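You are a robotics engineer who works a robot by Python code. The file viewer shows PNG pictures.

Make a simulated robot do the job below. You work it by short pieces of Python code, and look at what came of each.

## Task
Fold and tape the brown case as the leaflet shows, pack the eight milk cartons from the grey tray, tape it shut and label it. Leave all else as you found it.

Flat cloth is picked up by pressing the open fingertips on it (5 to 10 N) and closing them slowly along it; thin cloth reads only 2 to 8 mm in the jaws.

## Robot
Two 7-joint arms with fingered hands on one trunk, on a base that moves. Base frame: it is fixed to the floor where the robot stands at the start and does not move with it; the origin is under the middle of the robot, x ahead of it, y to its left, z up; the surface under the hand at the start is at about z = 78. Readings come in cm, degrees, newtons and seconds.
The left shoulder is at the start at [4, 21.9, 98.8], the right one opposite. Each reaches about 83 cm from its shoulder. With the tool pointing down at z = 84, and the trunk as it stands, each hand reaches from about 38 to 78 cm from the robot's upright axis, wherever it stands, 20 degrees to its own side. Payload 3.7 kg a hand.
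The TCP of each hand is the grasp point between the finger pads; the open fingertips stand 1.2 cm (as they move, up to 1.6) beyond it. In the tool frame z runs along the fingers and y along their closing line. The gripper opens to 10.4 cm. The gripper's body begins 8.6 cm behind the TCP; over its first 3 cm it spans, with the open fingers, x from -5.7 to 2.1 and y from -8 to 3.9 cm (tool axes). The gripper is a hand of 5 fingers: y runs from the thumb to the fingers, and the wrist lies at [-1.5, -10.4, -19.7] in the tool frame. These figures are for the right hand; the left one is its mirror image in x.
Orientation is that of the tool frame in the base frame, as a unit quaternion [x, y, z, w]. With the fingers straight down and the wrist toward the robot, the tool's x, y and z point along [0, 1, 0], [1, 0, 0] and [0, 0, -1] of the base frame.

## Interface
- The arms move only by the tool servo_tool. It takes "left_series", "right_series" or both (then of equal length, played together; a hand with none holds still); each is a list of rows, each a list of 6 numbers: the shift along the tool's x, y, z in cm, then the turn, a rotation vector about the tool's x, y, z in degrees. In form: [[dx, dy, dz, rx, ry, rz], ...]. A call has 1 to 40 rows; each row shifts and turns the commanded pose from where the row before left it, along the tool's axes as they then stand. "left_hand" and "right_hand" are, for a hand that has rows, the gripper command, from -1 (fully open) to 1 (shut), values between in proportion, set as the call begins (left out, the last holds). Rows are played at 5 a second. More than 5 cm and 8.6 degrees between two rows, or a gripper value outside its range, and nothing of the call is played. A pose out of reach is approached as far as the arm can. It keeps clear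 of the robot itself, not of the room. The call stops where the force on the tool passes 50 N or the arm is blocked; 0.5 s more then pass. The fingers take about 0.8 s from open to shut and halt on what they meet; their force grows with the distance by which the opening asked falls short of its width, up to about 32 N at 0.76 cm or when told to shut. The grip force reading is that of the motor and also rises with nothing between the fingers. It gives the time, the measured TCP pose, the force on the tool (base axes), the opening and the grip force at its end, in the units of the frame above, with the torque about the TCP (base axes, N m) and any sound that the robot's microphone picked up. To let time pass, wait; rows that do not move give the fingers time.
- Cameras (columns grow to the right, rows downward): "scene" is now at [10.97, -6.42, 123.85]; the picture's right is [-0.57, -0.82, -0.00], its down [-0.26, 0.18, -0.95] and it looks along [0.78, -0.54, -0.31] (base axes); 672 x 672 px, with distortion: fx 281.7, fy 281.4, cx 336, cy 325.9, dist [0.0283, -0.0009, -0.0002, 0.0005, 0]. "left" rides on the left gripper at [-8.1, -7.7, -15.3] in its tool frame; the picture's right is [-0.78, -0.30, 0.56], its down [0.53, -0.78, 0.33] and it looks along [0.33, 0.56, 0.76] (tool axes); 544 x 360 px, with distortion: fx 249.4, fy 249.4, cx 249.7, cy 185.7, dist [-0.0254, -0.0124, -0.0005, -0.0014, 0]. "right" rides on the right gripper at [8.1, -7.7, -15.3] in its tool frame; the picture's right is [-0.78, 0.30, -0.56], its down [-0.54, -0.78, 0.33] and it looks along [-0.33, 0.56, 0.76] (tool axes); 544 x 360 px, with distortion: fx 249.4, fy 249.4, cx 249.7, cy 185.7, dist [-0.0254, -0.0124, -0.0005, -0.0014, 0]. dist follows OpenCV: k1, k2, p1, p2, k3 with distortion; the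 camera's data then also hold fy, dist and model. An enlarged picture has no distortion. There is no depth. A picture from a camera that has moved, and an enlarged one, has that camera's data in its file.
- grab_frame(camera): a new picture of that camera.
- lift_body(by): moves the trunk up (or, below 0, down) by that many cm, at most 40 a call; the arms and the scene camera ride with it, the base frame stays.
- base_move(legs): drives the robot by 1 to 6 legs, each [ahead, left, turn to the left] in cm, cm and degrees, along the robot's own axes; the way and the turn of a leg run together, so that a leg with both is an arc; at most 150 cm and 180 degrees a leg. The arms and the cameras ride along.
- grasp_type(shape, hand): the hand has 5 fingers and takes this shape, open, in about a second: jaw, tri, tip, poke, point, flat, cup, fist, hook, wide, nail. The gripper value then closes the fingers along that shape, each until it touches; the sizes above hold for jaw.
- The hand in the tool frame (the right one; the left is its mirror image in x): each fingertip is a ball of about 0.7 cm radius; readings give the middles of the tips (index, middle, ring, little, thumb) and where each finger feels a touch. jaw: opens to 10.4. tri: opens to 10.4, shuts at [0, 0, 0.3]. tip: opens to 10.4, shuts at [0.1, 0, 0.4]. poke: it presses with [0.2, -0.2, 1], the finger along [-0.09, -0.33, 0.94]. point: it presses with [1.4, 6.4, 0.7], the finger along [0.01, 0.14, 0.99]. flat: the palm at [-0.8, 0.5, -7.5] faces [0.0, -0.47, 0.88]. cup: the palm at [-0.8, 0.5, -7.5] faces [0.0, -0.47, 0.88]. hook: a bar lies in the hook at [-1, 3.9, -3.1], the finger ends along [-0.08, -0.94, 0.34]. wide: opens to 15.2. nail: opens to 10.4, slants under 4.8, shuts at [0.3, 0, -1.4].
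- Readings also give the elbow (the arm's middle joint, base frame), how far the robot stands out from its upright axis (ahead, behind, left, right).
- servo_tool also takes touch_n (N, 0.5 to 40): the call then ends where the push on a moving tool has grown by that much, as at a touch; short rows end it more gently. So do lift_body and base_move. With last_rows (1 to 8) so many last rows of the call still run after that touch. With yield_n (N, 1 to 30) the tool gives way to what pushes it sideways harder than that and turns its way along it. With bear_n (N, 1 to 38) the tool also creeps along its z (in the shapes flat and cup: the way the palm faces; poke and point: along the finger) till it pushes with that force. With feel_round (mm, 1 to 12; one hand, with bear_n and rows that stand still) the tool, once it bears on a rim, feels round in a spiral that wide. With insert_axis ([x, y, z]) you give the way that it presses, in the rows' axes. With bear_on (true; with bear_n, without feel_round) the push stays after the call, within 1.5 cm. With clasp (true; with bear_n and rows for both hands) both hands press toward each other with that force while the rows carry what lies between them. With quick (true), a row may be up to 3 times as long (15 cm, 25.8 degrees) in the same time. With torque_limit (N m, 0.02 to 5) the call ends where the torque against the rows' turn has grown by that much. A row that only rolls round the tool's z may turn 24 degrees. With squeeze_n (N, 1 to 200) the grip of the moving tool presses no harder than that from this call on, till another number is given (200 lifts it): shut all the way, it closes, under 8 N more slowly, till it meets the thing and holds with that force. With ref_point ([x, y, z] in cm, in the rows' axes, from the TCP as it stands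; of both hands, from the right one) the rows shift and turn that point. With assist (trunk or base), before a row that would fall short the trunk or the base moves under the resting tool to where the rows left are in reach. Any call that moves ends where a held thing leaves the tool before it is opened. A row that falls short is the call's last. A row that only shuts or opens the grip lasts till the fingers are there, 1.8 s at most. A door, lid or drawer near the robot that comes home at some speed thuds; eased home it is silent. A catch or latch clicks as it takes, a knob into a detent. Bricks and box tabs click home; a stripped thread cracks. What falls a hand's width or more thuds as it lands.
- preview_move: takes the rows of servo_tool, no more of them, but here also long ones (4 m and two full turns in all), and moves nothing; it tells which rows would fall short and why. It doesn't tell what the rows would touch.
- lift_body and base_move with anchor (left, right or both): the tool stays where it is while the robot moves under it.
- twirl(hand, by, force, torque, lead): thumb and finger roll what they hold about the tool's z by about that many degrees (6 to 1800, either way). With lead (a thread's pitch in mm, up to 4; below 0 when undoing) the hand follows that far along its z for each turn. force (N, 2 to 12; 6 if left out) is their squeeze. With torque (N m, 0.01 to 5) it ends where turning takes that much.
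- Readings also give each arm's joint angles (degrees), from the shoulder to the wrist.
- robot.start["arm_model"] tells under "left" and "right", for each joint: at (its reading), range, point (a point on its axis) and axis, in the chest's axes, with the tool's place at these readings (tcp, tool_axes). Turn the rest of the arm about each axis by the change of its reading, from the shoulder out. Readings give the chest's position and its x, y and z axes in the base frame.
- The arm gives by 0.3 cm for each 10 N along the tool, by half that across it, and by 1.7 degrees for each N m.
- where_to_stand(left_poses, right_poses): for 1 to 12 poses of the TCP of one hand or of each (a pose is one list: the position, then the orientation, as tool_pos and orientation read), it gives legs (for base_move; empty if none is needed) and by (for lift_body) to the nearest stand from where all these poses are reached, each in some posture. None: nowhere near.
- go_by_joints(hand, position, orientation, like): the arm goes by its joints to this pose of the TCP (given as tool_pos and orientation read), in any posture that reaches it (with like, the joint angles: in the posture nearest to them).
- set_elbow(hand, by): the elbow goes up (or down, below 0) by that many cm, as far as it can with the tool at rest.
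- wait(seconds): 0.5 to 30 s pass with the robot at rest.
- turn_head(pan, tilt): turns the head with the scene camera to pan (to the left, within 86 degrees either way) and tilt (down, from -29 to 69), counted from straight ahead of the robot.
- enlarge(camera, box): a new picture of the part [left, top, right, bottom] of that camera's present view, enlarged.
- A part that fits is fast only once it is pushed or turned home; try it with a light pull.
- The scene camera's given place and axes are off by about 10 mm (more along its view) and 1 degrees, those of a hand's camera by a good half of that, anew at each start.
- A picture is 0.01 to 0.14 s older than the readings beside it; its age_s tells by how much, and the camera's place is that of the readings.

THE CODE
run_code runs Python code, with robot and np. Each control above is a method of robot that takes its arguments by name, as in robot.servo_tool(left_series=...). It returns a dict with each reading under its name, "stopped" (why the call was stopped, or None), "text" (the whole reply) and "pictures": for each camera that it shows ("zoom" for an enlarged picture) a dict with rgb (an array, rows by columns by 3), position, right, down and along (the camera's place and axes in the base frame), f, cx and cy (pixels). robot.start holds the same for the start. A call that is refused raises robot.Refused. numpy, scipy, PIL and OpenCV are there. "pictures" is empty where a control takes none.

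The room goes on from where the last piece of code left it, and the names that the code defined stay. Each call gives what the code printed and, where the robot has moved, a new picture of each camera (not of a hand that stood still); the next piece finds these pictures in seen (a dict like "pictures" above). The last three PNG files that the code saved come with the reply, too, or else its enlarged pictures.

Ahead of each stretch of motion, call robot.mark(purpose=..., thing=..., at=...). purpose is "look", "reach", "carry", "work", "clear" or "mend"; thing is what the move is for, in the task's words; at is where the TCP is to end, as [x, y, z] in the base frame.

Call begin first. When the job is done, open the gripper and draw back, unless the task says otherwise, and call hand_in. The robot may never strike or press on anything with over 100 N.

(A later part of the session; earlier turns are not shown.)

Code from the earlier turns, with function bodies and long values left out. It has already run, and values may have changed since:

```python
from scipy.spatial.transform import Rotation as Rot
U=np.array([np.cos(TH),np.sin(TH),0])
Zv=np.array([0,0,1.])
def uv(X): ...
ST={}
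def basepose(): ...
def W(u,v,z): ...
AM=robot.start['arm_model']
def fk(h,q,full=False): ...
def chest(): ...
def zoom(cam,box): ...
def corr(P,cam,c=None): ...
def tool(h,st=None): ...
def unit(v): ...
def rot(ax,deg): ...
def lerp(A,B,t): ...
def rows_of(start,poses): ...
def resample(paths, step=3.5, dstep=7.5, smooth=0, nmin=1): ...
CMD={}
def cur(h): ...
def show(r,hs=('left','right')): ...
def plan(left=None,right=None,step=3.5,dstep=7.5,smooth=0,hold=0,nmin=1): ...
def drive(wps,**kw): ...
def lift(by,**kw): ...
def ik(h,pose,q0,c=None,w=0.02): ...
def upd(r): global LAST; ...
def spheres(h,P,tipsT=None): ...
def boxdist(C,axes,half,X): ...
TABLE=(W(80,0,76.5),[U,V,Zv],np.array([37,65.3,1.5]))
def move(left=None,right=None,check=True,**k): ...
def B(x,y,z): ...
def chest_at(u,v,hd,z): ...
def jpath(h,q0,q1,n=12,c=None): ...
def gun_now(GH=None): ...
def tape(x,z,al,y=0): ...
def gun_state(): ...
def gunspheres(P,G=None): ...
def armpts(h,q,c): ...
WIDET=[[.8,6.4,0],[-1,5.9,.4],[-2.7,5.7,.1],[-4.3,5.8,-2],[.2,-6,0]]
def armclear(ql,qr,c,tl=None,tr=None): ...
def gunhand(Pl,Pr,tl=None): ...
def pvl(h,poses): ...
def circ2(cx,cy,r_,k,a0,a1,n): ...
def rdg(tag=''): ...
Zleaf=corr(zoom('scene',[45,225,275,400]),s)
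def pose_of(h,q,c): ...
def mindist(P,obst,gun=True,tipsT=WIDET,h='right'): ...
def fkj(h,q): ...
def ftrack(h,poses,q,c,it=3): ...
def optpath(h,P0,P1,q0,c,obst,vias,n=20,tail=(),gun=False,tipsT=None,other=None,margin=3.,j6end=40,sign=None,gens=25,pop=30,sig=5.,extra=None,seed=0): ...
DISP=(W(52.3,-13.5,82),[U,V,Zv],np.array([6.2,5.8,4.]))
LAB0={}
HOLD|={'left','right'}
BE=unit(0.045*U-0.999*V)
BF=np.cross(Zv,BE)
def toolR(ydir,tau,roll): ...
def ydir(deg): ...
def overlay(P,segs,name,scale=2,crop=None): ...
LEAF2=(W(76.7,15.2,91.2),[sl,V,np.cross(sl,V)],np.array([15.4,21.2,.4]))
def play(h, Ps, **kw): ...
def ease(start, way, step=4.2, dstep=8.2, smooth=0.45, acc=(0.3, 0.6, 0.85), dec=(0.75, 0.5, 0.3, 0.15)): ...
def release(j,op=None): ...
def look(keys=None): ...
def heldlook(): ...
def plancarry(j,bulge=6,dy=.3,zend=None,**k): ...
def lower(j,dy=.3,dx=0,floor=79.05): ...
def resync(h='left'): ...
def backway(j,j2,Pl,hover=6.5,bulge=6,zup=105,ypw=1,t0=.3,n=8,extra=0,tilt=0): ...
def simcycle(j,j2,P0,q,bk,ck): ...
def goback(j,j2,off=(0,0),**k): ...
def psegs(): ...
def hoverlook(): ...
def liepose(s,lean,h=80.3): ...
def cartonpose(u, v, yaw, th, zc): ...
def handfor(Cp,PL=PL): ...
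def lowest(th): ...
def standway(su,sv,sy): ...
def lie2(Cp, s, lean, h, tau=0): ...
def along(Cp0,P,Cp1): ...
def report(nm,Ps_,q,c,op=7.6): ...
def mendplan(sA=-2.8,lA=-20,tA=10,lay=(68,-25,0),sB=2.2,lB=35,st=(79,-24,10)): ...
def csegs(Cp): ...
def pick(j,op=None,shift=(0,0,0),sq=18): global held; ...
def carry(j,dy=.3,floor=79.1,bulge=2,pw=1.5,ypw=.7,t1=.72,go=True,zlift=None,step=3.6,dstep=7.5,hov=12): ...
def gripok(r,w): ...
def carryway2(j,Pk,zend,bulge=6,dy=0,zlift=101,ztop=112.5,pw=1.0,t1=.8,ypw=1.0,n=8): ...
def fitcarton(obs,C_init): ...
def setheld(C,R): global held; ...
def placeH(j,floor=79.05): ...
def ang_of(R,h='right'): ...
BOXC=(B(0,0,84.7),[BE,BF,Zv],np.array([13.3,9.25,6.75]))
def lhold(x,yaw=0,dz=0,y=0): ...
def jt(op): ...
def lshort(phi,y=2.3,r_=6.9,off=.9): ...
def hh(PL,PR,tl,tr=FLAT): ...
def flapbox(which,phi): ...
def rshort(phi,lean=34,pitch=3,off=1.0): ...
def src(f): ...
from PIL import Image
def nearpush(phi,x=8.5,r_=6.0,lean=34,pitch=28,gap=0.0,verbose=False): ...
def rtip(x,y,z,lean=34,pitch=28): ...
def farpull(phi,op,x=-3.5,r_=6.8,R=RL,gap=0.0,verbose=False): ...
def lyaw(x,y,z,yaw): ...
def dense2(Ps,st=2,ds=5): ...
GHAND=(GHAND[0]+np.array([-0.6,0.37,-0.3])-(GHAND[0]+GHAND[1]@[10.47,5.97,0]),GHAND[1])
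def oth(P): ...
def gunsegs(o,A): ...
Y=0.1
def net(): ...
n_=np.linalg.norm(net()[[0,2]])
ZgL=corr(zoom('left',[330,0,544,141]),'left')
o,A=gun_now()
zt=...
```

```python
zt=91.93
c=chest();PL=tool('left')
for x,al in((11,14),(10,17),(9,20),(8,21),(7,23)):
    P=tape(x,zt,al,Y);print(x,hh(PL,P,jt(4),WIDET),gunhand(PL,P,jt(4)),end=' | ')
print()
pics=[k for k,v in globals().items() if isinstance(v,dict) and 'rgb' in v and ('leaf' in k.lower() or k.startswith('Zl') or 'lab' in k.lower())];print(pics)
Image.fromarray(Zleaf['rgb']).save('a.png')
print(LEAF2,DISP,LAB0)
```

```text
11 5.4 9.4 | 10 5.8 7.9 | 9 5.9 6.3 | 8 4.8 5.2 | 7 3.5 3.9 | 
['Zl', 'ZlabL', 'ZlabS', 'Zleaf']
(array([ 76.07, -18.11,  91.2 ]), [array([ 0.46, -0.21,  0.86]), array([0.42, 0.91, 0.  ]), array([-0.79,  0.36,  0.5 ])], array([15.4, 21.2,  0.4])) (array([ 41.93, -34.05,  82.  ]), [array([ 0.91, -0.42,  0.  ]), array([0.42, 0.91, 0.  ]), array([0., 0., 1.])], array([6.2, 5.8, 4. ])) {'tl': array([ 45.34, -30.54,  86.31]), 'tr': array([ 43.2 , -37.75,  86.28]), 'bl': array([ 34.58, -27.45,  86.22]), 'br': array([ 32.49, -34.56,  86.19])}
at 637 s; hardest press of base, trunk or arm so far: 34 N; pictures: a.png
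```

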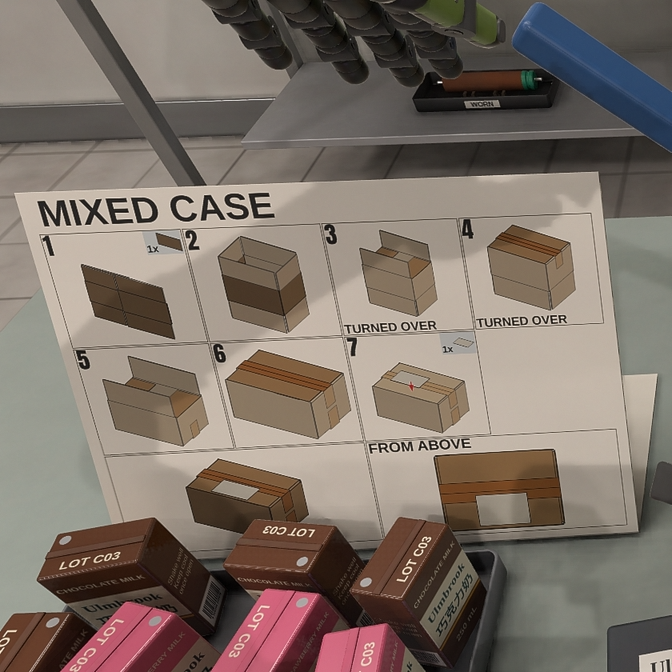

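```python
r=move(right=[tape(11,zt,14,Y),tape(8.2,zt,21,Y)],step=0.8,dstep=3,hold=2,quiet=True);rdg('x=8');print(net())
print(ST['right_touch'])
ZgL=corr(zoom('left',[300,0,544,161]),'left');o,A=gun_now()
overlay(ZgL,[[o+A@x for x in circ2(0,0,1.2,kk,0,360,16)[0]] for kk in(-2.65,2.65)],'a.png',2)
ZgS=corr(zoom('scene',[480,335,580,435]),'scene');Image.fromarray(ZgS['rgb']).save('b.png')
```

```text
x=8 L [ 0.55  1.89 13.13] R [ 0.75 -0.36  2.76] roller (array([ 8.29,  0.07, 92.22]), 'alpha 21.1') q [ 16.  26. -46.  99.  76.  53. -39.] | rip None
[ 0.9 -0.2  7.1]
[[0.57, 5.96, -2.55], [-1.06, 5.88, 0.28], [-2.63, 5.6, -2.63], [-4.12, 4.91, -2.61], [0.19, -4.59, -2.61]]
at 639 s; hardest press of base, trunk or arm so far: 34 N; pictures: scene, right, a.png, b.png
```

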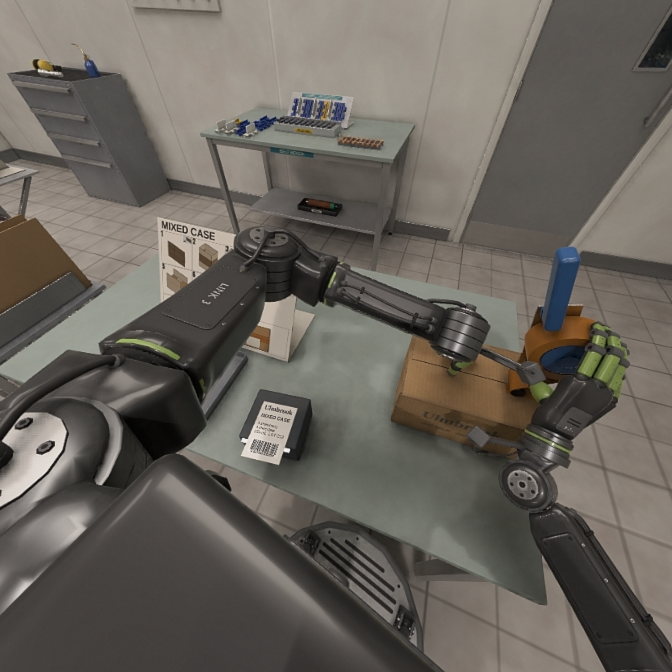

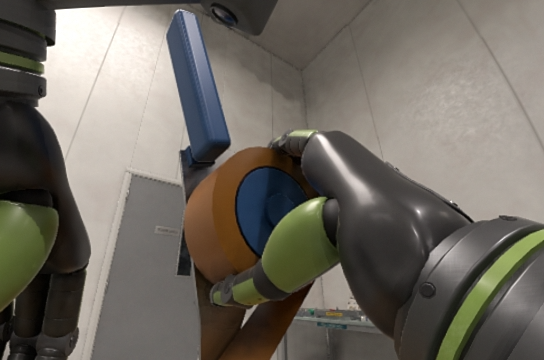

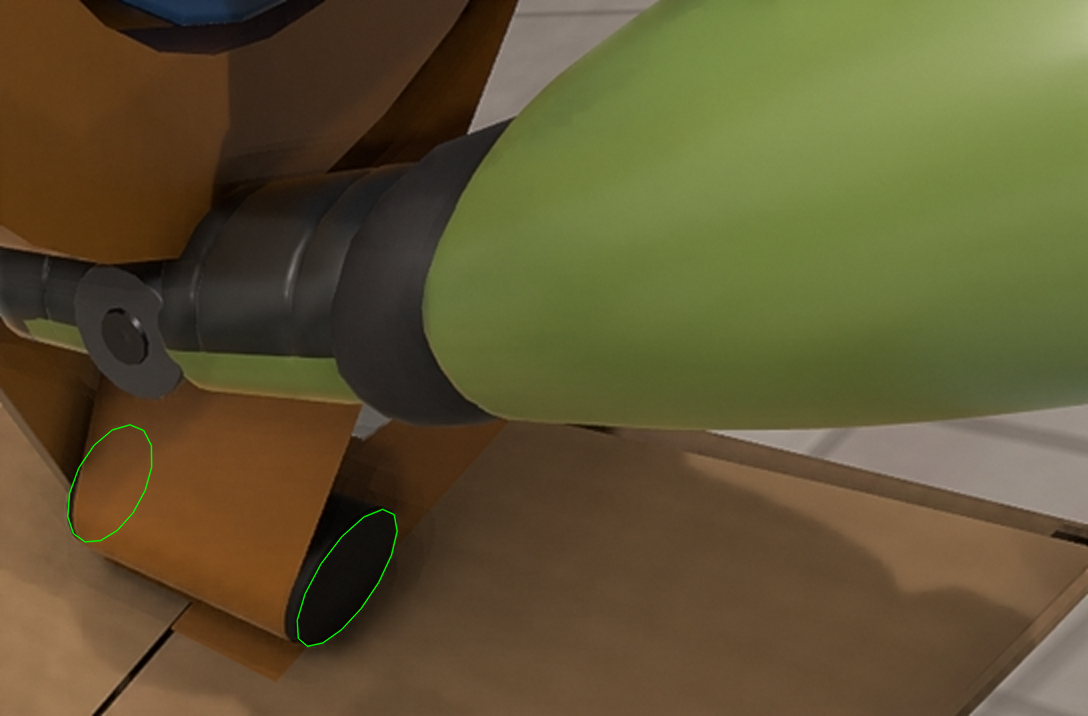

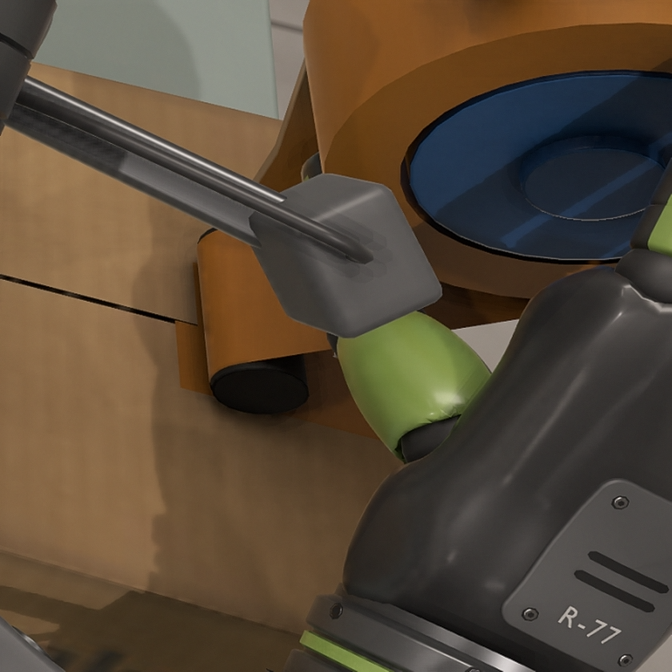

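```python
c=chest();PL=tool('left');PRn=tool('right');qr=np.array(ST['right_joint angles']);ql0=np.array(ST['left_joint angles'])
zt=92.02
RE=[tape(x,zt,al,Y) for x,al in((8.2,21),(3,28),(-3,35),(-10,43),(-13.1,51))]+[tape(-14,91.4,60,Y),tape(-14.1,90,66,Y),tape(-14.1,85.6,66,Y),tape(-14.1,85.6,50,Y),tape(-14.1,85.6,34,Y)]
D=dense2(RE,3,8);Qr,E=ftrack('right',D,qr,c);print(Qr[::3].round(),E.max())
def gunall(P):
    X,rad=gunspheres(P);o=P[0]+P[1]@GHAND[0];A=P[1]@GHAND[1]
    return np.r_[X,[o+A@[h_,3.26,0] for h_ in(17,20,25.5)]],np.r_[rad,[1.8]*3]
def lclear(ql,qr_,Pr):
    a,ra,Pl=armpts('left',ql,c);s1,r1=spheres('left',Pl,jt(4));a=np.r_[a,s1];ra=np.r_[ra,r1];b,rb=gunall(Pr)
    return min(armclear(ql,qr_,c,jt(4),WIDET),round(float((np.linalg.norm(a[:,None]-b[None],axis=2)-ra[:,None]-rb[None]).min()),1))
for LW in [(W(56,-2,104),toolR(ydir(-18),0,0)),(W(56,4,104),toolR(ydir(-18),0,0)),(W(58,6,106),toolR(ydir(-18),20,0))]:
    wl=[(PL[0]+Zv*3-BE*.5,PL[1]),(PL[0]+Zv*8-BE*10-BF*3,PL[1]),LW]
    ps=plan(left=wl,step=4,dstep=8,smooth=.6)['left'];Ql,E=ftrack('left',ps,ql0,c)
    print(len(ps),Ql[-1].round(),E.max().round(2),'exit',min(lclear(q,qr,PRn) for q in Ql),'run',[lclear(Ql[-1],q,P) for q,P in zip(Qr[::2],D[::2])])
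    print('   obst',np.array([mindist(P,[BOXC,LEAF2,DISP],False,jt(4),'left')[0] for P in ps])[1:].min(0).round(1))
print(np.array([mindist(P,[DISP,LEAF2,TABLE],True,WIDET)[0] for P in D]).min(0))
```

```text
[[ 17.  23. -48.  98.  74.  53. -43.]
 [ 18.  14. -54.  95.  69.  52. -54.]
 [ 19.   4. -59.  89.  64.  51. -64.]
 [ 20.  -3. -63.  81.  60.  47. -75.]
 [ 22.  -5. -69.  66.  54.  53. -72.]
 [ 21.  -5. -66.  68.  58.  63. -56.]] 1.0613804495516408e-06
13 [ 95. 124. -89. 141.  86. -60.  11.] 1.05 exit 6.8 run [39.5, 34.5, 28.6, 22.2, 16.1, 12.3, 12.4, 15.0, 19.4]
   obst [ 5.1 16.4 15.2]
14 [ 96. 128. -89. 131.  94. -60.  -5.] 0.0 exit 6.9 run [44.6, 40.5, 33.9, 27.4, 20.7, 16.0, 16.0, 19.4, 24.4]
   obst [ 5.2 15.2 15. ]
15 [101. 108. -86. 117.  93. -88.   2.] 0.0 exit 6.8 run [45.1, 38.5, 32.4, 26.7, 19.6, 15.1, 16.7, 18.7, 23.7]
   obst [ 5.1 14.2 16.1]
[2.23 8.35 2.97]
at 639 s; hardest press of base, trunk or arm so far: 34 N; pictures: none, as the robot has not moved
```

```python
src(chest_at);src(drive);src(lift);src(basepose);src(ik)
def pinchR(yaw,pitch=0,roll=0):
    z=ydir(yaw)*np.cos(np.radians(pitch))-Zv*np.sin(np.radians(pitch));x=unit(np.cross(Zv,z));y=np.cross(z,x);return rot(z,roll)@np.array([x,y,z]).T
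print(pinchR(0).round(2))
print(AM['left']['rg'].T)
```

```text
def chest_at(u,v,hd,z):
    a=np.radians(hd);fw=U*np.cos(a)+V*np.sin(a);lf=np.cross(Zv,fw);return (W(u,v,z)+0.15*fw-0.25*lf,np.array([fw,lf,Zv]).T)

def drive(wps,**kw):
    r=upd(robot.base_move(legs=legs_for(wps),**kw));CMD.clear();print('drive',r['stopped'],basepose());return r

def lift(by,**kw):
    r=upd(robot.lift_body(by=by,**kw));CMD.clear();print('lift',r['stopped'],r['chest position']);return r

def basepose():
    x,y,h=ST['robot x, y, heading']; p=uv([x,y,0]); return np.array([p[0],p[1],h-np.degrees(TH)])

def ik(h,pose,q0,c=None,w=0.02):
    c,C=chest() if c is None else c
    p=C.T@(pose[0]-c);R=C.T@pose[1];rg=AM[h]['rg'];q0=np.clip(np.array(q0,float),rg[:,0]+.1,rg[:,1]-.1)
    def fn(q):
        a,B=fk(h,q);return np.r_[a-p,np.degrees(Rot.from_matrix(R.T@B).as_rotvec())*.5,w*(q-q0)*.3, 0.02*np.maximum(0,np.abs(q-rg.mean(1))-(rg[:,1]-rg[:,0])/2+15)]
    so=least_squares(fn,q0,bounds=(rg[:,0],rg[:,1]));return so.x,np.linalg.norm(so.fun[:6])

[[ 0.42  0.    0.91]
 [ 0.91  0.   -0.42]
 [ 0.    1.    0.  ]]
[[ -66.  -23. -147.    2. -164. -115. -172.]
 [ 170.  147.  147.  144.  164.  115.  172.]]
at 639 s; hardest press of base, trunk or arm so far: 34 N; pictures: none, as the robot has not moved
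```

```python
La=unit((LAB0['tl']+LAB0['tr']-LAB0['bl']-LAB0['br'])*[1,1,0]);Lb=np.cross(Zv,La);LC=sum(LAB0.values())/4
print(uv(LC),np.degrees(np.arctan2(*uv(La)[1::-1])))
yawL=np.degrees(np.arctan2(*uv(La)[1::-1]))
def labposes(opt,psi=45,pitch=15):
    if opt==1: # br corner, L -> +BE
        PP=(LC-La*4.3-Lb*2.45,pinchR(yawL+psi));PQ=(B(-4.3,-7.1,93.3),pinchR(-87.7+psi,pitch))
    else:
        PP=(LC-La*4.3+Lb*2.45,pinchR(yawL-psi));PQ=(B(4.3,-7.1,93.3),pinchR(92.3-psi,pitch))
    return PP,PQ
def bestsol(P,c,seeds):
    out=None
    for q0 in seeds:
        Q,E=ftrack('left',[P]*6,q0,c,4);q=Q[-1]
        if E[-1]>0.1: continue
        X,rad,_=armpts('left',q,c);cl=min((boxdist(*o,X)-rad).min() for o in(TABLE,BOXC,DISP))
        rg=AM['left']['rg'];m=np.minimum(q-rg[:,0],rg[:,1]-q).min()
        sc=min(m,25)+min(cl,4)*3
        if out is None or sc>out[0]: out=(sc,q,cl)
    return out
seeds=[[20,20,-10,70,0,60,0],[20,20,-10,70,90,60,-90],[20,20,-10,70,-90,60,90],[20,40,-40,90,120,-60,0],[0,20,10,70,180,-60,150],[30,30,-30,70,60,-60,-60],[30,30,-30,70,-120,-60,120]]
for opt,stands in((1,[(5,-45,10),(0,-55,20),(5,-60,30),(-5,-45,10),(10,-36,-11),(5,-36,-11)]),(2,[(-5,-17,-10),(0,-20,-10),(-5,-30,0),(-5,-36,-11),(0,-5,-30),(10,-80,20),(15,-92,30),(5,-70,15)])):
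    PP,PQ=labposes(opt)
    for st in stands:
        for zc in(122,108,96):
            c_=chest_at(*st,zc);a=bestsol(PP,c_,seeds);b=bestsol(PQ,c_,seeds)
            f=lambda s_:None if s_ is None else (round(s_[0]),s_[1].round().astype(int).tolist(),round(s_[2],1))
            print(opt,st,zc,'pick',f(a),'place',f(b))
```

```text
[ 48.93 -13.42  86.25] 8.282780789496583
1 (5, -45, 10) 122 pick (34, [2, 1, -31, 63, 52, 93, -60], np.float64(5.8)) place (36, [35, 4, -47, 51, -1, 41, 31], np.float64(3.6))
1 (5, -45, 10) 108 pick (37, [-5, 3, -28, 99, 52, 73, -81], np.float64(5.8)) place (28, [35, 6, -36, 79, 141, -19, -111], np.float64(1.9))
1 (5, -45, 10) 96 pick (37, [2, 6, -32, 118, 66, 66, -106], np.float64(5.8)) place (24, [53, 16, -50, 89, -85, 0, 136], np.float64(-0.3))
1 (0, -55, 20) 122 pick (36, [20, 1, -37, 42, -121, -88, 133], np.float64(5.8)) place None
1 (0, -55, 20) 108 pick (37, [13, 9, -32, 84, 64, 69, -74], np.float64(5.8)) place (37, [59, 5, -62, 46, 7, 39, 48], np.float64(3.9))
1 (0, -55, 20) 96 pick (37, [16, 9, -29, 103, 76, 58, -96], np.float64(5.8)) place (32, [73, 12, -72, 60, 26, 25, 46], np.float64(2.5))
1 (5, -60, 30) 122 pick (37, [19, 2, -37, 43, 53, 83, -42], np.float64(5.8)) place None
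1 (5, -60, 30) 108 pick (37, [13, 11, -35, 85, 64, 64, -68], np.float64(5.8)) place (37, [60, 4, -69, 48, 9, 42, 51], np.float64(4.3))
1 (5, -60, 30) 96 pick (37, [16, 11, -31, 104, 78, 52, -91], np.float64(5.8)) place (35, [76, 10, -80, 62, 31, 31, 48], np.float64(3.2))
1 (-5, -45, 10) 122 pick (29, [24, -6, -33, 32, -121, -97, 128], np.float64(5.8)) place None
1 (-5, -45, 10) 108 pick (37, [15, 2, -33, 79, 62, 78, -81], np.float64(5.8)) place (33, [59, -1, -54, 38, 7, 35, 41], np.float64(3.4))
1 (-5, -45, 10) 96 pick (37, [18, 3, -32, 98, 71, 67, -102], np.float64(5.8)) place (30, [70, 7, -62, 54, 22, 19, 40], np.float64(1.5))
1 (10, -36, -11) 122 pick (19, [-13, 0, -26, 75, 51, 108, -70], np.float64(5.8)) place (28, [38, 30, -78, 82, 77, 48, -30], np.float64(1.0))
1 (10, -36, -11) 108 pick (35, [-19, 4, -29, 109, 47, 92, -92], np.float64(5.8)) place (26, [14, 9, -21, 105, -98, 7, 115], np.float64(0.3))
1 (10, -36, -11) 96 pick (26, [-21, -6, -27, 130, 42, 70, -105], np.float64(5.8)) place (14, [24, 1, -15, 116, 32, -27, -15], np.float64(-3.6))
1 (5, -36, -11) 122 pick (27, [-8, -6, -15, 69, 45, 100, -65], np.float64(5.8)) place (31, [46, 27, -85, 71, 78, 51, -21], np.float64(1.8))
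1 (5, -36, -11) 108 pick (36, [-11, 6, -29, 104, 53, 91, -94], np.float64(5.8)) place (28, [19, -1, -11, 95, -87, 19, 98], np.float64(1.9))
1 (5, -36, -11) 96 pick (31, [-6, 5, -30, 125, 56, 78, -115], np.float64(5.8)) place (19, [112, 29, -136, 105, -44, -66, 153], np.float64(2.7))
2 (-5, -17, -10) 122 pick (37, [1, 15, -20, 66, 4, 66, 13], np.float64(8.4)) place None
2 (-5, -17, -10) 108 pick (37, [-6, 21, -15, 101, 7, 39, 14], np.float64(8.4)) place None
2 (-5, -17, -10) 96 pick (35, [-3, 23, -11, 121, 10, 16, 16], np.float64(8.4)) place None
2 (0, -20, -10) 122 pick (37, [-9, 18, -18, 74, 5, 67, 13], np.float64(8.4)) place None
2 (0, -20, -10) 108 pick (37, [-17, 24, -12, 109, 8, 42, 13], np.float64(8.4)) place None
2 (0, -20, -10) 96 pick (26, [-15, 29, -7, 130, 21, 19, 7], np.float64(8.4)) place None
2 (-5, -30, 0) 122 pick (37, [9, 22, -24, 54, 3, 75, 27], np.float64(8.4)) place None
2 (-5, -30, 0) 108 pick (37, [1, 32, -17, 92, 8, 48, 29], np.float64(8.4)) place None
2 (-5, -30, 0) 96 pick (37, [3, 38, -11, 111, 12, 28, 33], np.float64(8.4)) place None
2 (-5, -36, -11) 122 pick (37, [-3, 32, -12, 56, 10, 81, 28], np.float64(8.4)) place None
2 (-5, -36, -11) 108 pick (37, [-18, 41, 2, 93, 17, 56, 29], np.float64(8.4)) place None
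2 (-5, -36, -11) 96 pick (37, [-24, 48, 14, 113, 26, 39, 29], np.float64(8.4)) place None
2 (0, -5, -30) 122 pick (37, [-15, 7, -12, 79, 8, 65, -5], np.float64(8.4)) place None
2 (0, -5, -30) 108 pick (37, [-23, 8, -9, 113, 9, 38, -7], np.float64(8.4)) place None
2 (0, -5, -30) 96 pick (21, [-19, 13, -11, 135, 42, 17, -39], np.float64(8.4)) place None
2 (10, -80, 20) 122 pick None place (24, [25, -11, -38, 55, 70, 70, -71], np.float64(5.5))
2 (10, -80, 20) 108 pick None place (37, [46, 5, -67, 81, -68, -89, 84], np.float64(4.6))
2 (10, -80, 20) 96 pick None place (28, [57, 6, -64, 92, -58, -90, 68], np.float64(1.2))
2 (15, -92, 30) 122 pick None place (33, [24, -2, -38, 63, 72, 59, -67], np.float64(5.5))
2 (15, -92, 30) 108 pick None place (27, [23, -6, -30, 88, 86, 46, -98], np.float64(3.2))
2 (15, -92, 30) 96 pick None place (29, [51, 13, -56, 98, -55, -75, 70], np.float64(1.2))
2 (5, -70, 15) 122 pick None place None
2 (5, -70, 15) 108 pick None place (25, [48, -10, -64, 61, -73, -90, 86], np.float64(5.1))
2 (5, -70, 15) 96 pick (37, [40, 53, -25, 36, 4, 90, 77], np.float64(8.4)) place (23, [62, -7, -67, 73, 120, 95, -108], np.float64(2.4))
at 639 s; hardest press of base, trunk or arm so far: 34 N; pictures: none, as the robot has not moved
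```

```python
c=chest();Xr,rr2=spheres('right',PRn,WIDET);Xa,ra,_=armpts('right',qr,c);Xg,rg_=gunall(PRn);OTHR=(np.r_[Xr,Xa,Xg],np.r_[rr2,ra,rg_])
for LW in[(W(62,12,104),pinchR(30,5)),(W(60,16,106),pinchR(40,5)),(W(64,8,106),pinchR(25,10)),(W(58,20,104),pinchR(45,5))]:
    qW,er=ik('left',LW,[10,20,-35,95,50,60,-50],c);X,rad,_=armpts('left',qW,c)
    print(qW.round(),round(er,2),'elbow',uv(X[5]).round(),'run',[lclear(qW,q,P) for q,P in zip(Qr[::2],D[::2])],np.round(mindist(LW,[LEAF2,DISP,TABLE],False,jt(4),'left')[0],1))
    JP=jpath('left',ql0,qW,7);print('    ',[uv(P[0]).round().astype(int).tolist() for P in JP])
```

```text
[-44.  23.  29. 117.  70.  47. -41.] 0.01 elbow [ 15.   1. 100.] run [37.8, 32.6, 27.5, 22.5, 18.2, 17.7, 16.8, 18.5, 18.1] [16.6  9.3 12.2]
     [[73, -45, 93], [64, -55, 94], [63, -57, 101], [70, -49, 105], [76, -31, 103], [74, -9, 100], [62, 12, 104]]
[-41.  18.  36. 120.  76.  43. -51.] 0.01 elbow [14. -1. 98.] run [39.5, 35.0, 30.0, 25.0, 20.9, 18.1, 16.7, 20.5, 21.0] [19.3 11.3 14.2]
     [[73, -45, 93], [63, -56, 95], [63, -58, 104], [71, -49, 109], [77, -30, 107], [74, -5, 103], [60, 16, 106]]
[-42.  22.  30. 126.  80.  36. -52.] 0.02 elbow [15.  0. 99.] run [34.6, 29.5, 24.6, 19.8, 16.0, 16.3, 15.5, 17.6, 16.6] [16.  10.4 16. ]
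     [[73, -45, 93], [62, -55, 94], [61, -57, 102], [67, -50, 107], [74, -34, 107], [73, -13, 104], [64, 8, 106]]
[-41.  18.  38. 114.  75.  47. -47.] 0.01 elbow [14. -1. 99.] run [39.6, 38.3, 33.3, 28.3, 23.9, 20.8, 19.1, 23.6, 23.6] [20.  12.2 12.2]
     [[73, -45, 93], [64, -56, 95], [65, -57, 103], [73, -48, 107], [79, -28, 104], [74, -2, 100], [58, 20, 104]]
at 639 s; hardest press of base, trunk or arm so far: 34 N; pictures: none, as the robot has not moved
```

```python
LW=(W(65,12,106),pinchR(28,5));qW,er=ik('left',LW,[10,20,-35,95,50,60,-50],c);print(qW.round(),[lclear(qW,q,P) for q,P in zip(Qr[::2],D[::2])])
P1L=(PL[0]+Zv*2.5-BE*.6,PL[1]);q1=ftrack('left',[P1L],ql0,c)[0][-1]
JP=jpath('left',ql0,qW,4)
vias=[(W(72,-30,102),JP[1][1]),(W(71,-10,107),JP[2][1])]
LWP=optpath('left',P1L,LW,q1,c,[BOXC,LEAF2,DISP,TABLE],vias,n=20,gun=False,tipsT=jt(4),other=OTHR,sign=1,j6end=40,gens=22,pop=26,sig=4.,margin=4.)
Ps_=ease(PL,[P1L]+LWP,step=4.2,dstep=8.0,smooth=.2);Ql,E=ftrack('left',Ps_,ql0,c);print(len(Ps_),Ql[-1].round(),[lclear(q,qr,PRn) for q in Ql[:10]],[lclear(Ql[-1],q,P) for q,P in zip(Qr[::2],D[::2])])
print(np.array([[(boxdist(*o,armpts('left',q_,c)[0])-armpts('left',q_,c)[1]).min() for o in [BOXC,LEAF2,DISP,TABLE]] for q_ in Ql]).min(0))
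CMD.pop('left',None);pvl('left',Ps_)
```

```text
[-39.  25.  31. 117.  73.  40. -43.] [38.0, 32.8, 27.7, 22.8, 18.7, 15.8, 14.4, 18.1, 18.9]
cost 198.7 maxstep 15.0 err 0.0
[[ 72  72  71  71  70  69  69  68  67  67  66  66  65  65  65  65  65  65  65  65]
 [-44 -43 -41 -40 -38 -36 -34 -31 -28 -24 -20 -17 -13  -9  -5  -2   2   5   9  12]
 [ 96  97  98  99  99 100 100 101 101 101 101 102 102 102 103 103 104 105 105 106]]
   [ 83.  31. -96. 109.  40. -64.  81.]
   [ 78.  53. -96. 115.  40. -24.  68.]
   [  80.   66. -108.  112.   43.   16.   59.]
   [  61.   81. -102.  114.   56.   41.   40.]
   [  50.   93. -107.  118.   75.   65.   18.]
   [  48.   99. -113.  123.   93.   84.   -7.]
   [  50.   97. -115.  121.  110.  105.  -32.]
   [  52.   94. -115.  118.  115.  111.  -39.]
clear [ 3.2 11.9 10.1 14.2]
28 [  49.   94. -112.  118.  115.  111.  -38.] [5.1, 6.2, 7.7, 8.7, 9.9, 10.5, 11.6, 13.1, 14.6, 16.6] [38.0, 32.8, 27.7, 22.8, 18.7, 15.9, 14.4, 18.1, 18.9]
[16.37 13.64 10.1  14.11]
28 every row is in reach
at 639 s; hardest press of base, trunk or arm so far: 34 N; pictures: scene
```

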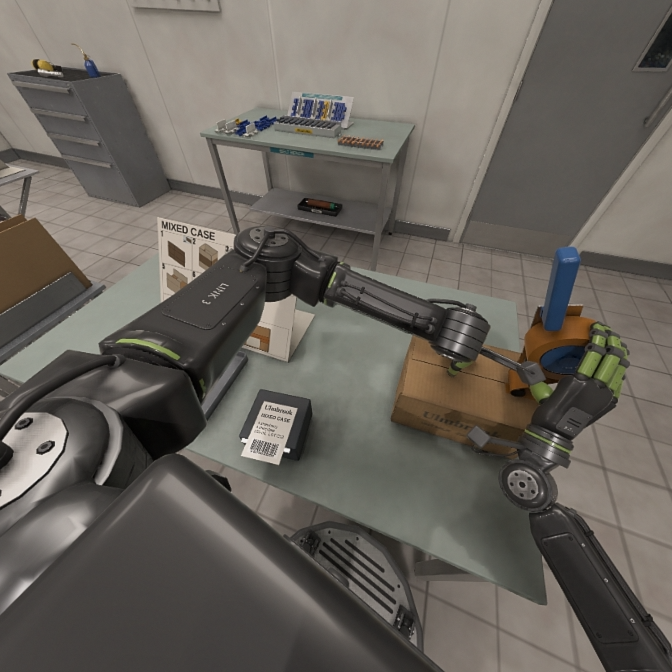

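```python
PP,PQ=labposes(1,45,15)
def back(P,d): return (P[0]-P[1][:,2]*d,P[1])
def simlabel(qw,st=(5,-45,10),zc=122.1,verbose=True):
    c_=chest_at(*st,zc);Pw=pose_of('left',qw,c_);pre=back(PP,6)
    mid=lerp(Pw,pre,.6);mid=(mid[0]-U*4+Zv*2,mid[1])
    p1=resample({'l':[Pw,mid,pre,PP]},3,6,.5,1)['l'];Q1,E1=ftrack('left',p1,qw,c_)
    p2=resample({'l':[PP,(PP[0]-La*6+Zv*3,PP[1]),(lerp(PP,PQ,.4)[0]+Zv*9-U*3,lerp(PP,PQ,.4)[1]),(PQ[0]+Zv*4,PQ[1]),PQ]},3,6,.5,1)['l'];Q2,E2=ftrack('left',p2,Q1[-1],c_)
    print('   wait',uv(Pw[0]).round(),'pick',Q1[-1].round(),E1.max().round(1),'dq',np.abs(np.diff(Q1,axis=0)).max().round(),'place',Q2[-1].round(),E2.max().round(1),'j6',Q2[:,5].min().round(),Q2[:,5].max().round(),'dq',np.abs(np.diff(Q2,axis=0)).max().round())
simlabel(Ql[-1]);simlabel(Ql[-1],zc=112);simlabel(qW);simlabel(qW,zc=112)
for LW2 in[(W(64,-2,108),pinchR(-10,30)),(W(66,0,110),pinchR(-15,20)),(W(64,2,108),pinchR(-15,45)),(W(66,4,108),pinchR(0,20))]:
    wl=[P1L,(W(71,-28,102),lerp(PL,LW2,.4)[1]),LW2];ps=ease(PL,wl,step=4.2,dstep=8,smooth=.6);Q_,E=ftrack('left',ps,ql0,c)
    print(len(ps),Q_[-1].round(),E.max().round(1),'dq',np.abs(np.diff(Q_,axis=0)).max().round(),'exit',min(lclear(q,qr,PRn) for q in Q_),'run',min(lclear(Q_[-1],q,P) for q,P in zip(Qr[::2],D[::2])))
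    simlabel(Q_[-1]);simlabel(Q_[-1],zc=112)
```

```text
wait [ 28.  15. 106.] pick [ -0.  -4. -22.  63.  43.  89. -56.] 7.5 dq 134.0 place [ 47.  10. -78.  51.  42.  46.  11.] 0.0 j6 29.0 88.0 dq 12.0
   wait [28. 15. 96.] pick [ -66.  147.   27.  125. -137.  115.   12.] 58.8 dq 294.0 place [ -66.  147.   62.  107. -164.   42.  -48.] 29.1 j6 42.0 115.0 dq 21.0
   wait [ 28.  15. 106.] pick [ -2.  -9. -13.  63.  34.  85. -51.] 0.0 dq 9.0 place [ 45.   9. -72.  51.  35.  44.  14.] 0.0 j6 26.0 83.0 dq 11.0
   wait [28. 15. 96.] pick [ -9.  -9. -15.  90.  36.  69. -65.] 0.0 dq 6.0 place [ 53.  18. -77.  73.  57.  31.  -1.] 0.0 j6 3.0 68.0 dq 16.0
15 [  77.  123. -118.  137.  -85.  -43.  153.] 3.2 dq 17.0 exit 5.1 run 8.2
   wait [ 32.   2. 108.] pick [   8.    8.  -47.   63. -113. -102.  115.] 0.0 dq 105.0 place [  62.   18. -110.   53. -101.  -54.  172.] 12.7 j6 -102.0 -40.0 dq 33.0
   wait [32.  2. 98.] pick [  12.   20.  -58.   90. -105. -101.   94.] 0.0 dq 88.0 place [  68.   19. -101.   73.  -97.  -45.  171.] 0.0 j6 -102.0 -28.0 dq 21.0
16 [  78.  118. -118.  127.  -99.  -52.  170.] 0.9 dq 18.0 exit 5.1 run 10.1
   wait [ 33.   5. 110.] pick [  16.   14.  -66.   63.  -97. -112.  113.] 0.0 dq 49.0 place [  54.   30.  -78.   74. -121.  -36.  162.] 18.5 j6 -114.0 -36.0 dq 45.0
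   wait [ 33.   5. 100.] pick [  23.   25.  -74.   90.  -94. -113.   92.] 0.0 dq 46.0 place [  80.   14. -122.   73.  -80.  -58.  171.] 0.0 j6 -115.0 -36.0 dq 32.0
16 [  96.  133. -109.  131.   -8.    5.   84.] 1.1 dq 12.0 exit 5.1 run 11.0
   wait [ 30.   6. 108.] pick [ 149.  147. -147.  113. -164.  -74.   96.] 51.3 dq 36.0 place [ -66.  147.   47.  108. -164.   45.  -32.] 50.7 j6 -115.0 69.0 dq 211.0
   wait [30.  6. 98.] pick [  14.   21.  -60.   90. -103. -103.   93.] 6.5 dq 80.0 place [  69.   18. -103.   73.  -95.  -46.  171.] 0.0 j6 -104.0 -29.0 dq 22.0
17 [  73.  115. -121.  128.  -83.  -65.  153.] 2.0 dq 12.0 exit 5.1 run 13.1
   wait [ 32.   8. 108.] pick [  11.   10.  -54.   63. -108. -105.  114.] 0.0 dq 96.0 place [  72.   20. -117.   61.  -96.  -61.  169.] 13.8 j6 -106.0 -42.0 dq 33.0
   wait [32.  8. 98.] pick [  23.   25.  -73.   90.  -95. -113.   92.] 0.0 dq 47.0 place [  79.   15. -121.   73.  -81.  -57.  171.] 0.0 j6 -114.0 -36.0 dq 32.0
at 639 s; hardest press of base, trunk or arm so far: 34 N; pictures: none, as the robot has not moved
```

```python
for T1 in(W(72,-32,101),W(71,-27,102)):
  for LW,seed in[((W(65,12,106),pinchR(28,5)),[10,20,-35,95,50,60,-50]),((W(68,10,108),pinchR(20,5)),[0,30,-15,105,70,60,-40])]:
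    wl=[P1L,(T1,PL[1])];ps=ease(PL,wl,step=4.2,dstep=8,smooth=.5,acc=(.4,.8),dec=(.7,.35));Q_,E=ftrack('left',ps,ql0,c);qa_=Q_[-1]
    for w_ in(0.02,0.2):
        qW,er=ik('left',LW,seed,c,w=w_)
        qs=[qa_*(1-t)+qW*t for t in np.linspace(0,1,13)];JP=[pose_of('left',q,c) for q in qs]
        a,b=JP[0][0],JP[-1][0];dev=max(np.linalg.norm(np.cross(P[0]-a,unit(b-a))) for P in JP)
        print(len(ps),qa_.round(),qW.round(),round(er,1),'dev',round(dev,1),'minz',min(P[0][2] for P in JP).round(1),'right',min(lclear(q,qr,PRn) for q in qs),'obst',np.array([mindist(P,[BOXC,LEAF2,DISP],False,jt(4),'left')[0] for P in JP]).min(0).round(1),'run',min(lclear(qW,q,P) for q,P in zip(Qr[::2],D[::2])))
```

```text
6 [ 91.  47. -95. 120.  52. -73.  74.] [-39.  25.  31. 117.  73.  40. -43.] 0.0 dev 13.0 minz 100.7 right 3.4 obst [8.1 7.8 8.2] run 14.4
6 [ 91.  47. -95. 120.  52. -73.  74.] [-37.  26.  28. 115.  71.  44. -43.] 1.2 dev 12.4 minz 100.7 right 3.2 obst [8.  7.4 7.3] run 13.6
6 [ 91.  47. -95. 120.  52. -73.  74.] [-40.  35.  29. 117.  78.  41. -41.] 0.0 dev 10.8 minz 100.4 right 5.2 obst [7.8 7.6 9.6] run 13.4
6 [ 91.  47. -95. 120.  52. -73.  74.] [-39.  36.  27. 116.  77.  44. -41.] 0.9 dev 10.4 minz 100.4 right 5.0 obst [7.7 7.2 9. ] run 12.6
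7 [ 93.  58. -95. 126.  54. -70.  69.] [-39.  25.  31. 117.  73.  40. -43.] 0.0 dev 13.1 minz 101.8 right 5.1 obst [9.4 8.4 8.7] run 14.4
7 [ 93.  58. -95. 126.  54. -70.  69.] [-37.  26.  28. 115.  71.  44. -43.] 1.2 dev 12.7 minz 101.8 right 5.0 obst [9.4 8.  7.7] run 13.6
7 [ 93.  58. -95. 126.  54. -70.  69.] [-40.  35.  29. 117.  78.  41. -41.] 0.0 dev 11.2 minz 101.6 right 7.1 obst [ 9.3  8.6 10.5] run 13.4
7 [ 93.  58. -95. 126.  54. -70.  69.] [-39.  36.  27. 116.  77.  44. -41.] 0.9 dev 11.0 minz 101.6 right 7.0 obst [9.3 8.2 9.8] run 12.6
at 639 s; hardest press of base, trunk or arm so far: 34 N; pictures: none, as the robot has not moved
```

```python
LW=(W(68,10,108),pinchR(20,5));qW,er=ik('left',LW,[0,30,-15,105,70,60,-40],c)
robot.mark(purpose='clear',thing="case: left hand out of the tape gun's way",at=list(LW[0]))
CMD.pop('left',None);HOLD.discard('left')
psl=ease(tool('left'),[P1L,(W(71,-27,102),PL[1])],step=4.2,dstep=8,smooth=.5,acc=(.4,.8),dec=(.7,.35))
zt=92.1;Rq=tape(8.2,zt,21,Y)
r=upd(robot.servo_tool(left_series=rows_of(tool('left'),psl),right_series=rows_of(cur('right'),[Rq]*len(psl))));CMD['right']=Rq;show(r);print(net())
if not r['stopped']:
    try:
        r=upd(robot.go_by_joints(hand='left',position=[float(x) for x in LW[0]],orientation=[float(x) for x in Rot.from_matrix(LW[1]).as_quat()],like=[float(x) for x in qW]));show(r);print(net(),gun_state())
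    except robot.Refused as e_: print('refused',e_)
```

```text
stopped: stopped in row 3 (left hand): the held thing left the tool; the commanded pose is now the measured one t 639.9
left uv [ 72.65 -43.89  93.54] F [0.11 0.49 0.6 ] T [0.01 0.03 0.  ] gap 4.22 grip 0.0 q [81.9, 24.9, -97.2, 104.2, 41.2, -73.5, 83.2]
right uv [ 73.49 -57.9  103.89] F [ 0.5   0.34 -2.7 ] T [ 0.08 -0.02  0.06] gap 10.09 grip 31.8 q [16.1, 25.5, -46.1, 99.5, 75.8, 53.2, -39.0]
  | right_touch: [[0.57, 5.88, -2.64], [-1.05, 5.94, 0.3], [-2.61, 5.55, -2.55], [-4.17, 4.88, -2.66], [0.17, -4.67, -2.59]]
  | left joints allow a turn about the tool's z of: [170.0, -130.0]
  | right joints allow a turn about the tool's z of: [100.0, -290.0]
  | hardest press of base, trunk or arm so far: 34 N
  | stopped in row 3 (left hand): the held thing left the tool; the commanded pose is now the measured one
[-0.2  0.6  1.6]
at 640 s; hardest press of base, trunk or arm so far: 34 N; pictures: scene, left
```

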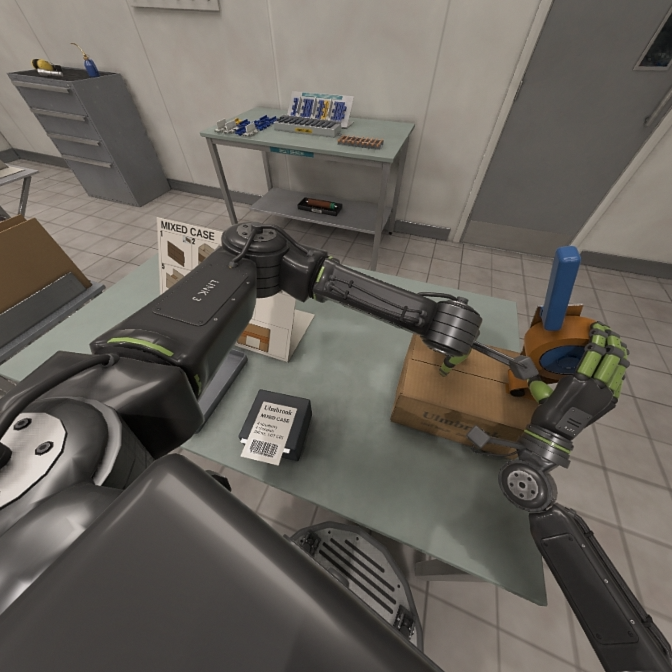

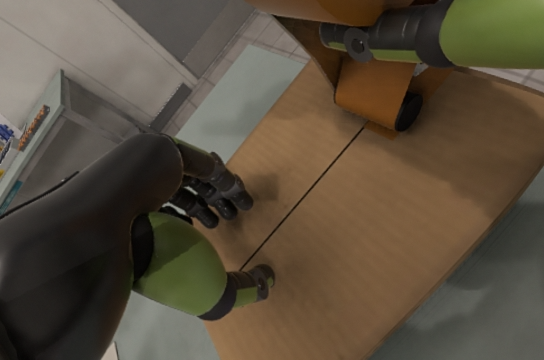

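```python
CMD.clear();PL=tool('left')
psl=ease(PL,[(PL[0]+Zv*2.5-BE*2,PL[1]),(W(71,-27,102),PL[1])],step=4.2,dstep=8,smooth=.5,acc=(.5,.9),dec=(.7,.35))
r=play('left',psl);show(r,['left']);print(net())
if not r['stopped']:
    try:
        r=upd(robot.go_by_joints(hand='left',position=[float(x) for x in LW[0]],orientation=[float(x) for x in Rot.from_matrix(LW[1]).as_quat()],like=[float(x) for x in qW]));show(r);print(net(),gun_state())
    except robot.Refused as e_: print('refused',e_)
CMD.pop('left',None)
```

```text
stopped: None t 642.2
left uv [ 71.01 -26.87 101.67] F [ 0.34 -0.5   0.5 ] T [-0.01 -0.04  0.  ] gap 4.22 grip 0.0 q [90.9, 58.2, -93.4, 126.4, 52.9, -70.7, 69.1]
  | right_touch: [[0.54, 5.84, -2.56], [-1.08, 5.89, 0.31], [-2.64, 5.6, -2.6], [-4.09, 4.97, -2.52], [0.2, -4.6, -2.58]]
  | left joints allow a turn about the tool's z of: [220.0, -110.0]
  | hardest press of base, trunk or arm so far: 34 N
[0.7 1.1 1.4]
refused it found no way there; nothing moved
at 642 s; hardest press of base, trunk or arm so far: 34 N; pictures: scene, left
```

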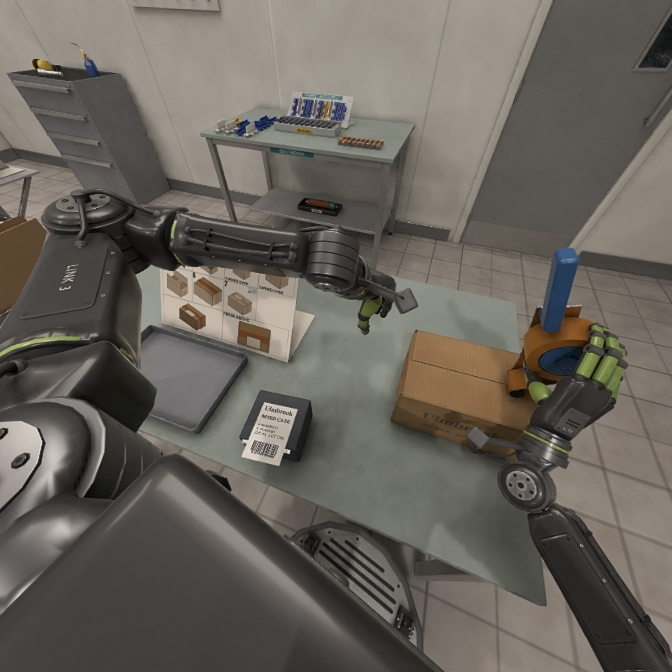

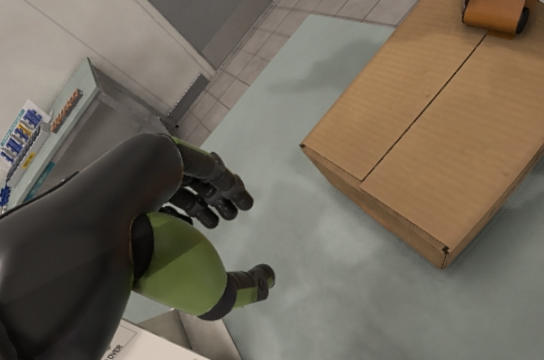

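```python
c=chest();PL=tool('left');ql0=np.array(ST['left_joint angles']);print('elbow',uv(ST['left_elbow']))
def swivel(h,q,P,c,dz,n=40):
    # follow the self-motion till the elbow has changed by dz
    q=np.array(q,float);z0=(c[0]+c[1]@fk(h,q,True)[2][3])[2];out=[q.copy()]
    for i in range(200):
        p,R,J=fkj(h,q);nv=np.linalg.svd(J)[2][-1]
        e0=(c[0]+c[1]@fk(h,q,True)[2][3])[2];e1=(c[0]+c[1]@fk(h,q+nv,True)[2][3])[2]
        if (e1-e0)*dz<0: nv=-nv
        q=ftrack(h,[P],q+nv*2.5,c)[0][-1];out.append(q.copy());e=(c[0]+c[1]@fk(h,q,True)[2][3])[2]
        if abs(e-z0)>=abs(dz): break
    return q,uv(c[0]+c[1]@fk(h,q,True)[2][3])
for dz in(-10,-16,-22):
    q_,el=swivel('left',ql0,PL,c,dz);print(dz,q_.round(),el.round())
    for LW2 in[(W(68,10,108),pinchR(20,5)),(W(66,6,106),pinchR(10,10))]:
        ps=ease(PL,[LW2],step=4.2,dstep=8,smooth=.5);Q_,E=ftrack('left',ps,q_,c)
        print('  ',len(ps),Q_[-1].round(),E.max().round(1),'dq',np.abs(np.diff(Q_,axis=0)).max().round(),'run',min(lclear(Q_[-1],q,P) for q,P in zip(Qr[::2],D[::2])))
        simlabel(Q_[-1])
```

```text
elbow [ 53.25   6.06 122.47]
-10 [ 58.  52. -55. 126.  47. -87.  56.] [ 53.   5. 112.]
   15 [  21.   96.  -81.  118.  -67. -105.  145.] 1.8 dq 17.0 run 13.4
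   wait [ 31.  14. 108.] pick [  16.   14.  -66.   63.  -97. -112.  113.] 0.0 dq 17.0 place [  58.   29.  -84.   71. -126.  -40.  171.] 16.4 j6 -114.0 -40.0 dq 42.0
   14 [  18.   97.  -84.  122.  -74. -102.  148.] 2.2 dq 20.0 run 14.8
   wait [ 31.  10. 106.] pick [  16.   14.  -66.   63.  -97. -112.  113.] 0.0 dq 10.0 place [  55.   30.  -78.   74. -121.  -36.  162.] 18.5 j6 -114.0 -36.0 dq 45.0
-16 [ 44.  43. -37. 126.  40. -96.  45.] [ 52.   2. 106.]
   15 [ -15.   98.  -49.  118.  -63. -110.  147.] 1.8 dq 25.0 run 13.4
   wait [ 31.  14. 108.] pick [  12.   11.  -57.   63. -105. -107.  114.] 0.0 dq 9.0 place [  80.    4. -146.   72.  -64.  -80.  170.] 15.6 j6 -108.0 -44.0 dq 59.0
   14 [ -11.   99.  -59.  122.  -71. -107.  150.] 2.3 dq 37.0 run 14.8
   wait [ 31.  10. 106.] pick [  13.   12.  -60.   63. -102. -109.  113.] 0.0 dq 10.0 place [  80.    4. -147.   72.  -65.  -84.  172.] 6.2 j6 -110.0 -45.0 dq 30.0
-22 [  35.   29.  -22.  126.   30. -106.   31.] [ 50.  -4. 100.]
   15 [-15.   3.  49. 118. -23.  17.  42.] 1.8 dq 14.0 run 13.4
   wait [ 31.  14. 108.] pick [ -3. -20.   6.  63.  14.  81. -40.] 0.0 dq 19.0 place [ 39.   7. -58.  51.  15.  41.  23.] 0.0 j6 21.0 78.0 dq 10.0
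   14 [-29.   8.  43. 122.  -7.  17.  36.] 2.2 dq 15.0 run 14.8
   wait [ 31.  10. 106.] pick [ -2. -20.   6.  63.  14.  81. -40.] 0.0 dq 18.0 place [ 39.   7. -58.  51.  15.  41.  23.] 0.0 j6 21.0 78.0 dq 10.0
at 642 s; hardest press of base, trunk or arm so far: 34 N; pictures: none, as the robot has not moved
```

```python
robot.mark(purpose='clear',thing="left arm out of the tape gun's way",at=list(LW[0]))
r=upd(robot.set_elbow(hand='left',by=-22));show(r,['left']);print(uv(ST['left_elbow']),net(),gun_state(),ST['chest position'])
CMD.pop('left',None);c=chest();PL=tool('left');ql0=np.array(ST['left_joint angles'])
vias=[(W(73,-14,104),lerp(PL,LW,.33)[1]),(W(72,-2,106),lerp(PL,LW,.67)[1])]
LWP=optpath('left',PL,LW,ql0,c,[BOXC,LEAF2,DISP,TABLE],vias,n=14,gun=False,tipsT=jt(4),sign=1,j6end=25,gens=16,pop=24,sig=2.5,margin=5.)
Ps_=ease(PL,LWP,step=4.2,dstep=8.0,smooth=.2);Ql,E=ftrack('left',Ps_,ql0,c);print(len(Ps_),Ql[-1].round(),E.max(),[lclear(Ql[-1],q,P) for q,P in zip(Qr[::2],D[::2])])
print(np.array([[(boxdist(*o,armpts('left',q_,c)[0])-armpts('left',q_,c)[1]).min() for o in [BOXC,LEAF2,DISP,TABLE]] for q_ in Ql]).min(0))
pvl('left',Ps_);simlabel(Ql[-1])
```

```text
stopped: None t 644.3
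left uv [ 71.04 -26.96 101.67] F [-0.05 -0.13  0.  ] T [-0.01  0.    0.  ] gap 4.22 grip 0.2 q [36.0, 31.2, -22.4, 126.5, 32.5, -105.7, 33.4]
  | right_touch: [[0.66, 5.9, -2.58], [-1.09, 5.91, 0.31], [-2.62, 5.68, -2.64], [-4.16, 4.81, -2.65], [0.24, -4.58, -2.56]]
  | hardest press of base, trunk or arm so far: 34 N
[ 50.58  -3.71 100.92] [ 0.  -0.2  1.3] ('roller', array([ 8.12,  0.17, 92.24]), 'alpha 20.8', 'axis', array([-0.  ,  1.  ,  0.01])) [5.21, -42.52, 122.02]
cost 119.6 maxstep 9.0 err 0.0
[[ 72  73  74  75  76  76  76  75  75  74  72  71  70  68]
 [-25 -22 -20 -18 -15 -12 -10  -7  -4  -1   2   5   7  10]
 [102 102 103 103 104 104 105 105 106 106 107 107 108 108]]
   [ 30.  35. -15. 128.  34. -97.  33.]
   [  8.  39.   9. 128.  42. -69.  26.]
   [-10.  33.  26. 128.  43. -44.  15.]
   [-21.  23.  35. 127.  38. -17.   2.]
   [-25.  14.  40. 121.  32.   8.  -4.]
   [-24.  12.  42. 118.  31.  17.  -6.]
clear [13.3  4.9 12.8 16.2]
17 [-24.  12.  42. 118.  30.  17.  -5.] 5.651370835340098e-06 [37.7, 32.7, 27.7, 22.9, 18.9, 14.2, 13.4, 16.6, 19.4]
[26.18 21.52  9.54 14.53]
17 every row is in reach
   wait [ 31.  15. 108.] pick [ -2. -20.   6.  63.  14.  81. -40.] 0.0 dq 9.0 place [ 39.   7. -58.  51.  15.  41.  23.] 0.0 j6 21.0 78.0 dq 10.0
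at 644 s; hardest press of base, trunk or arm so far: 34 N; pictures: scene
```

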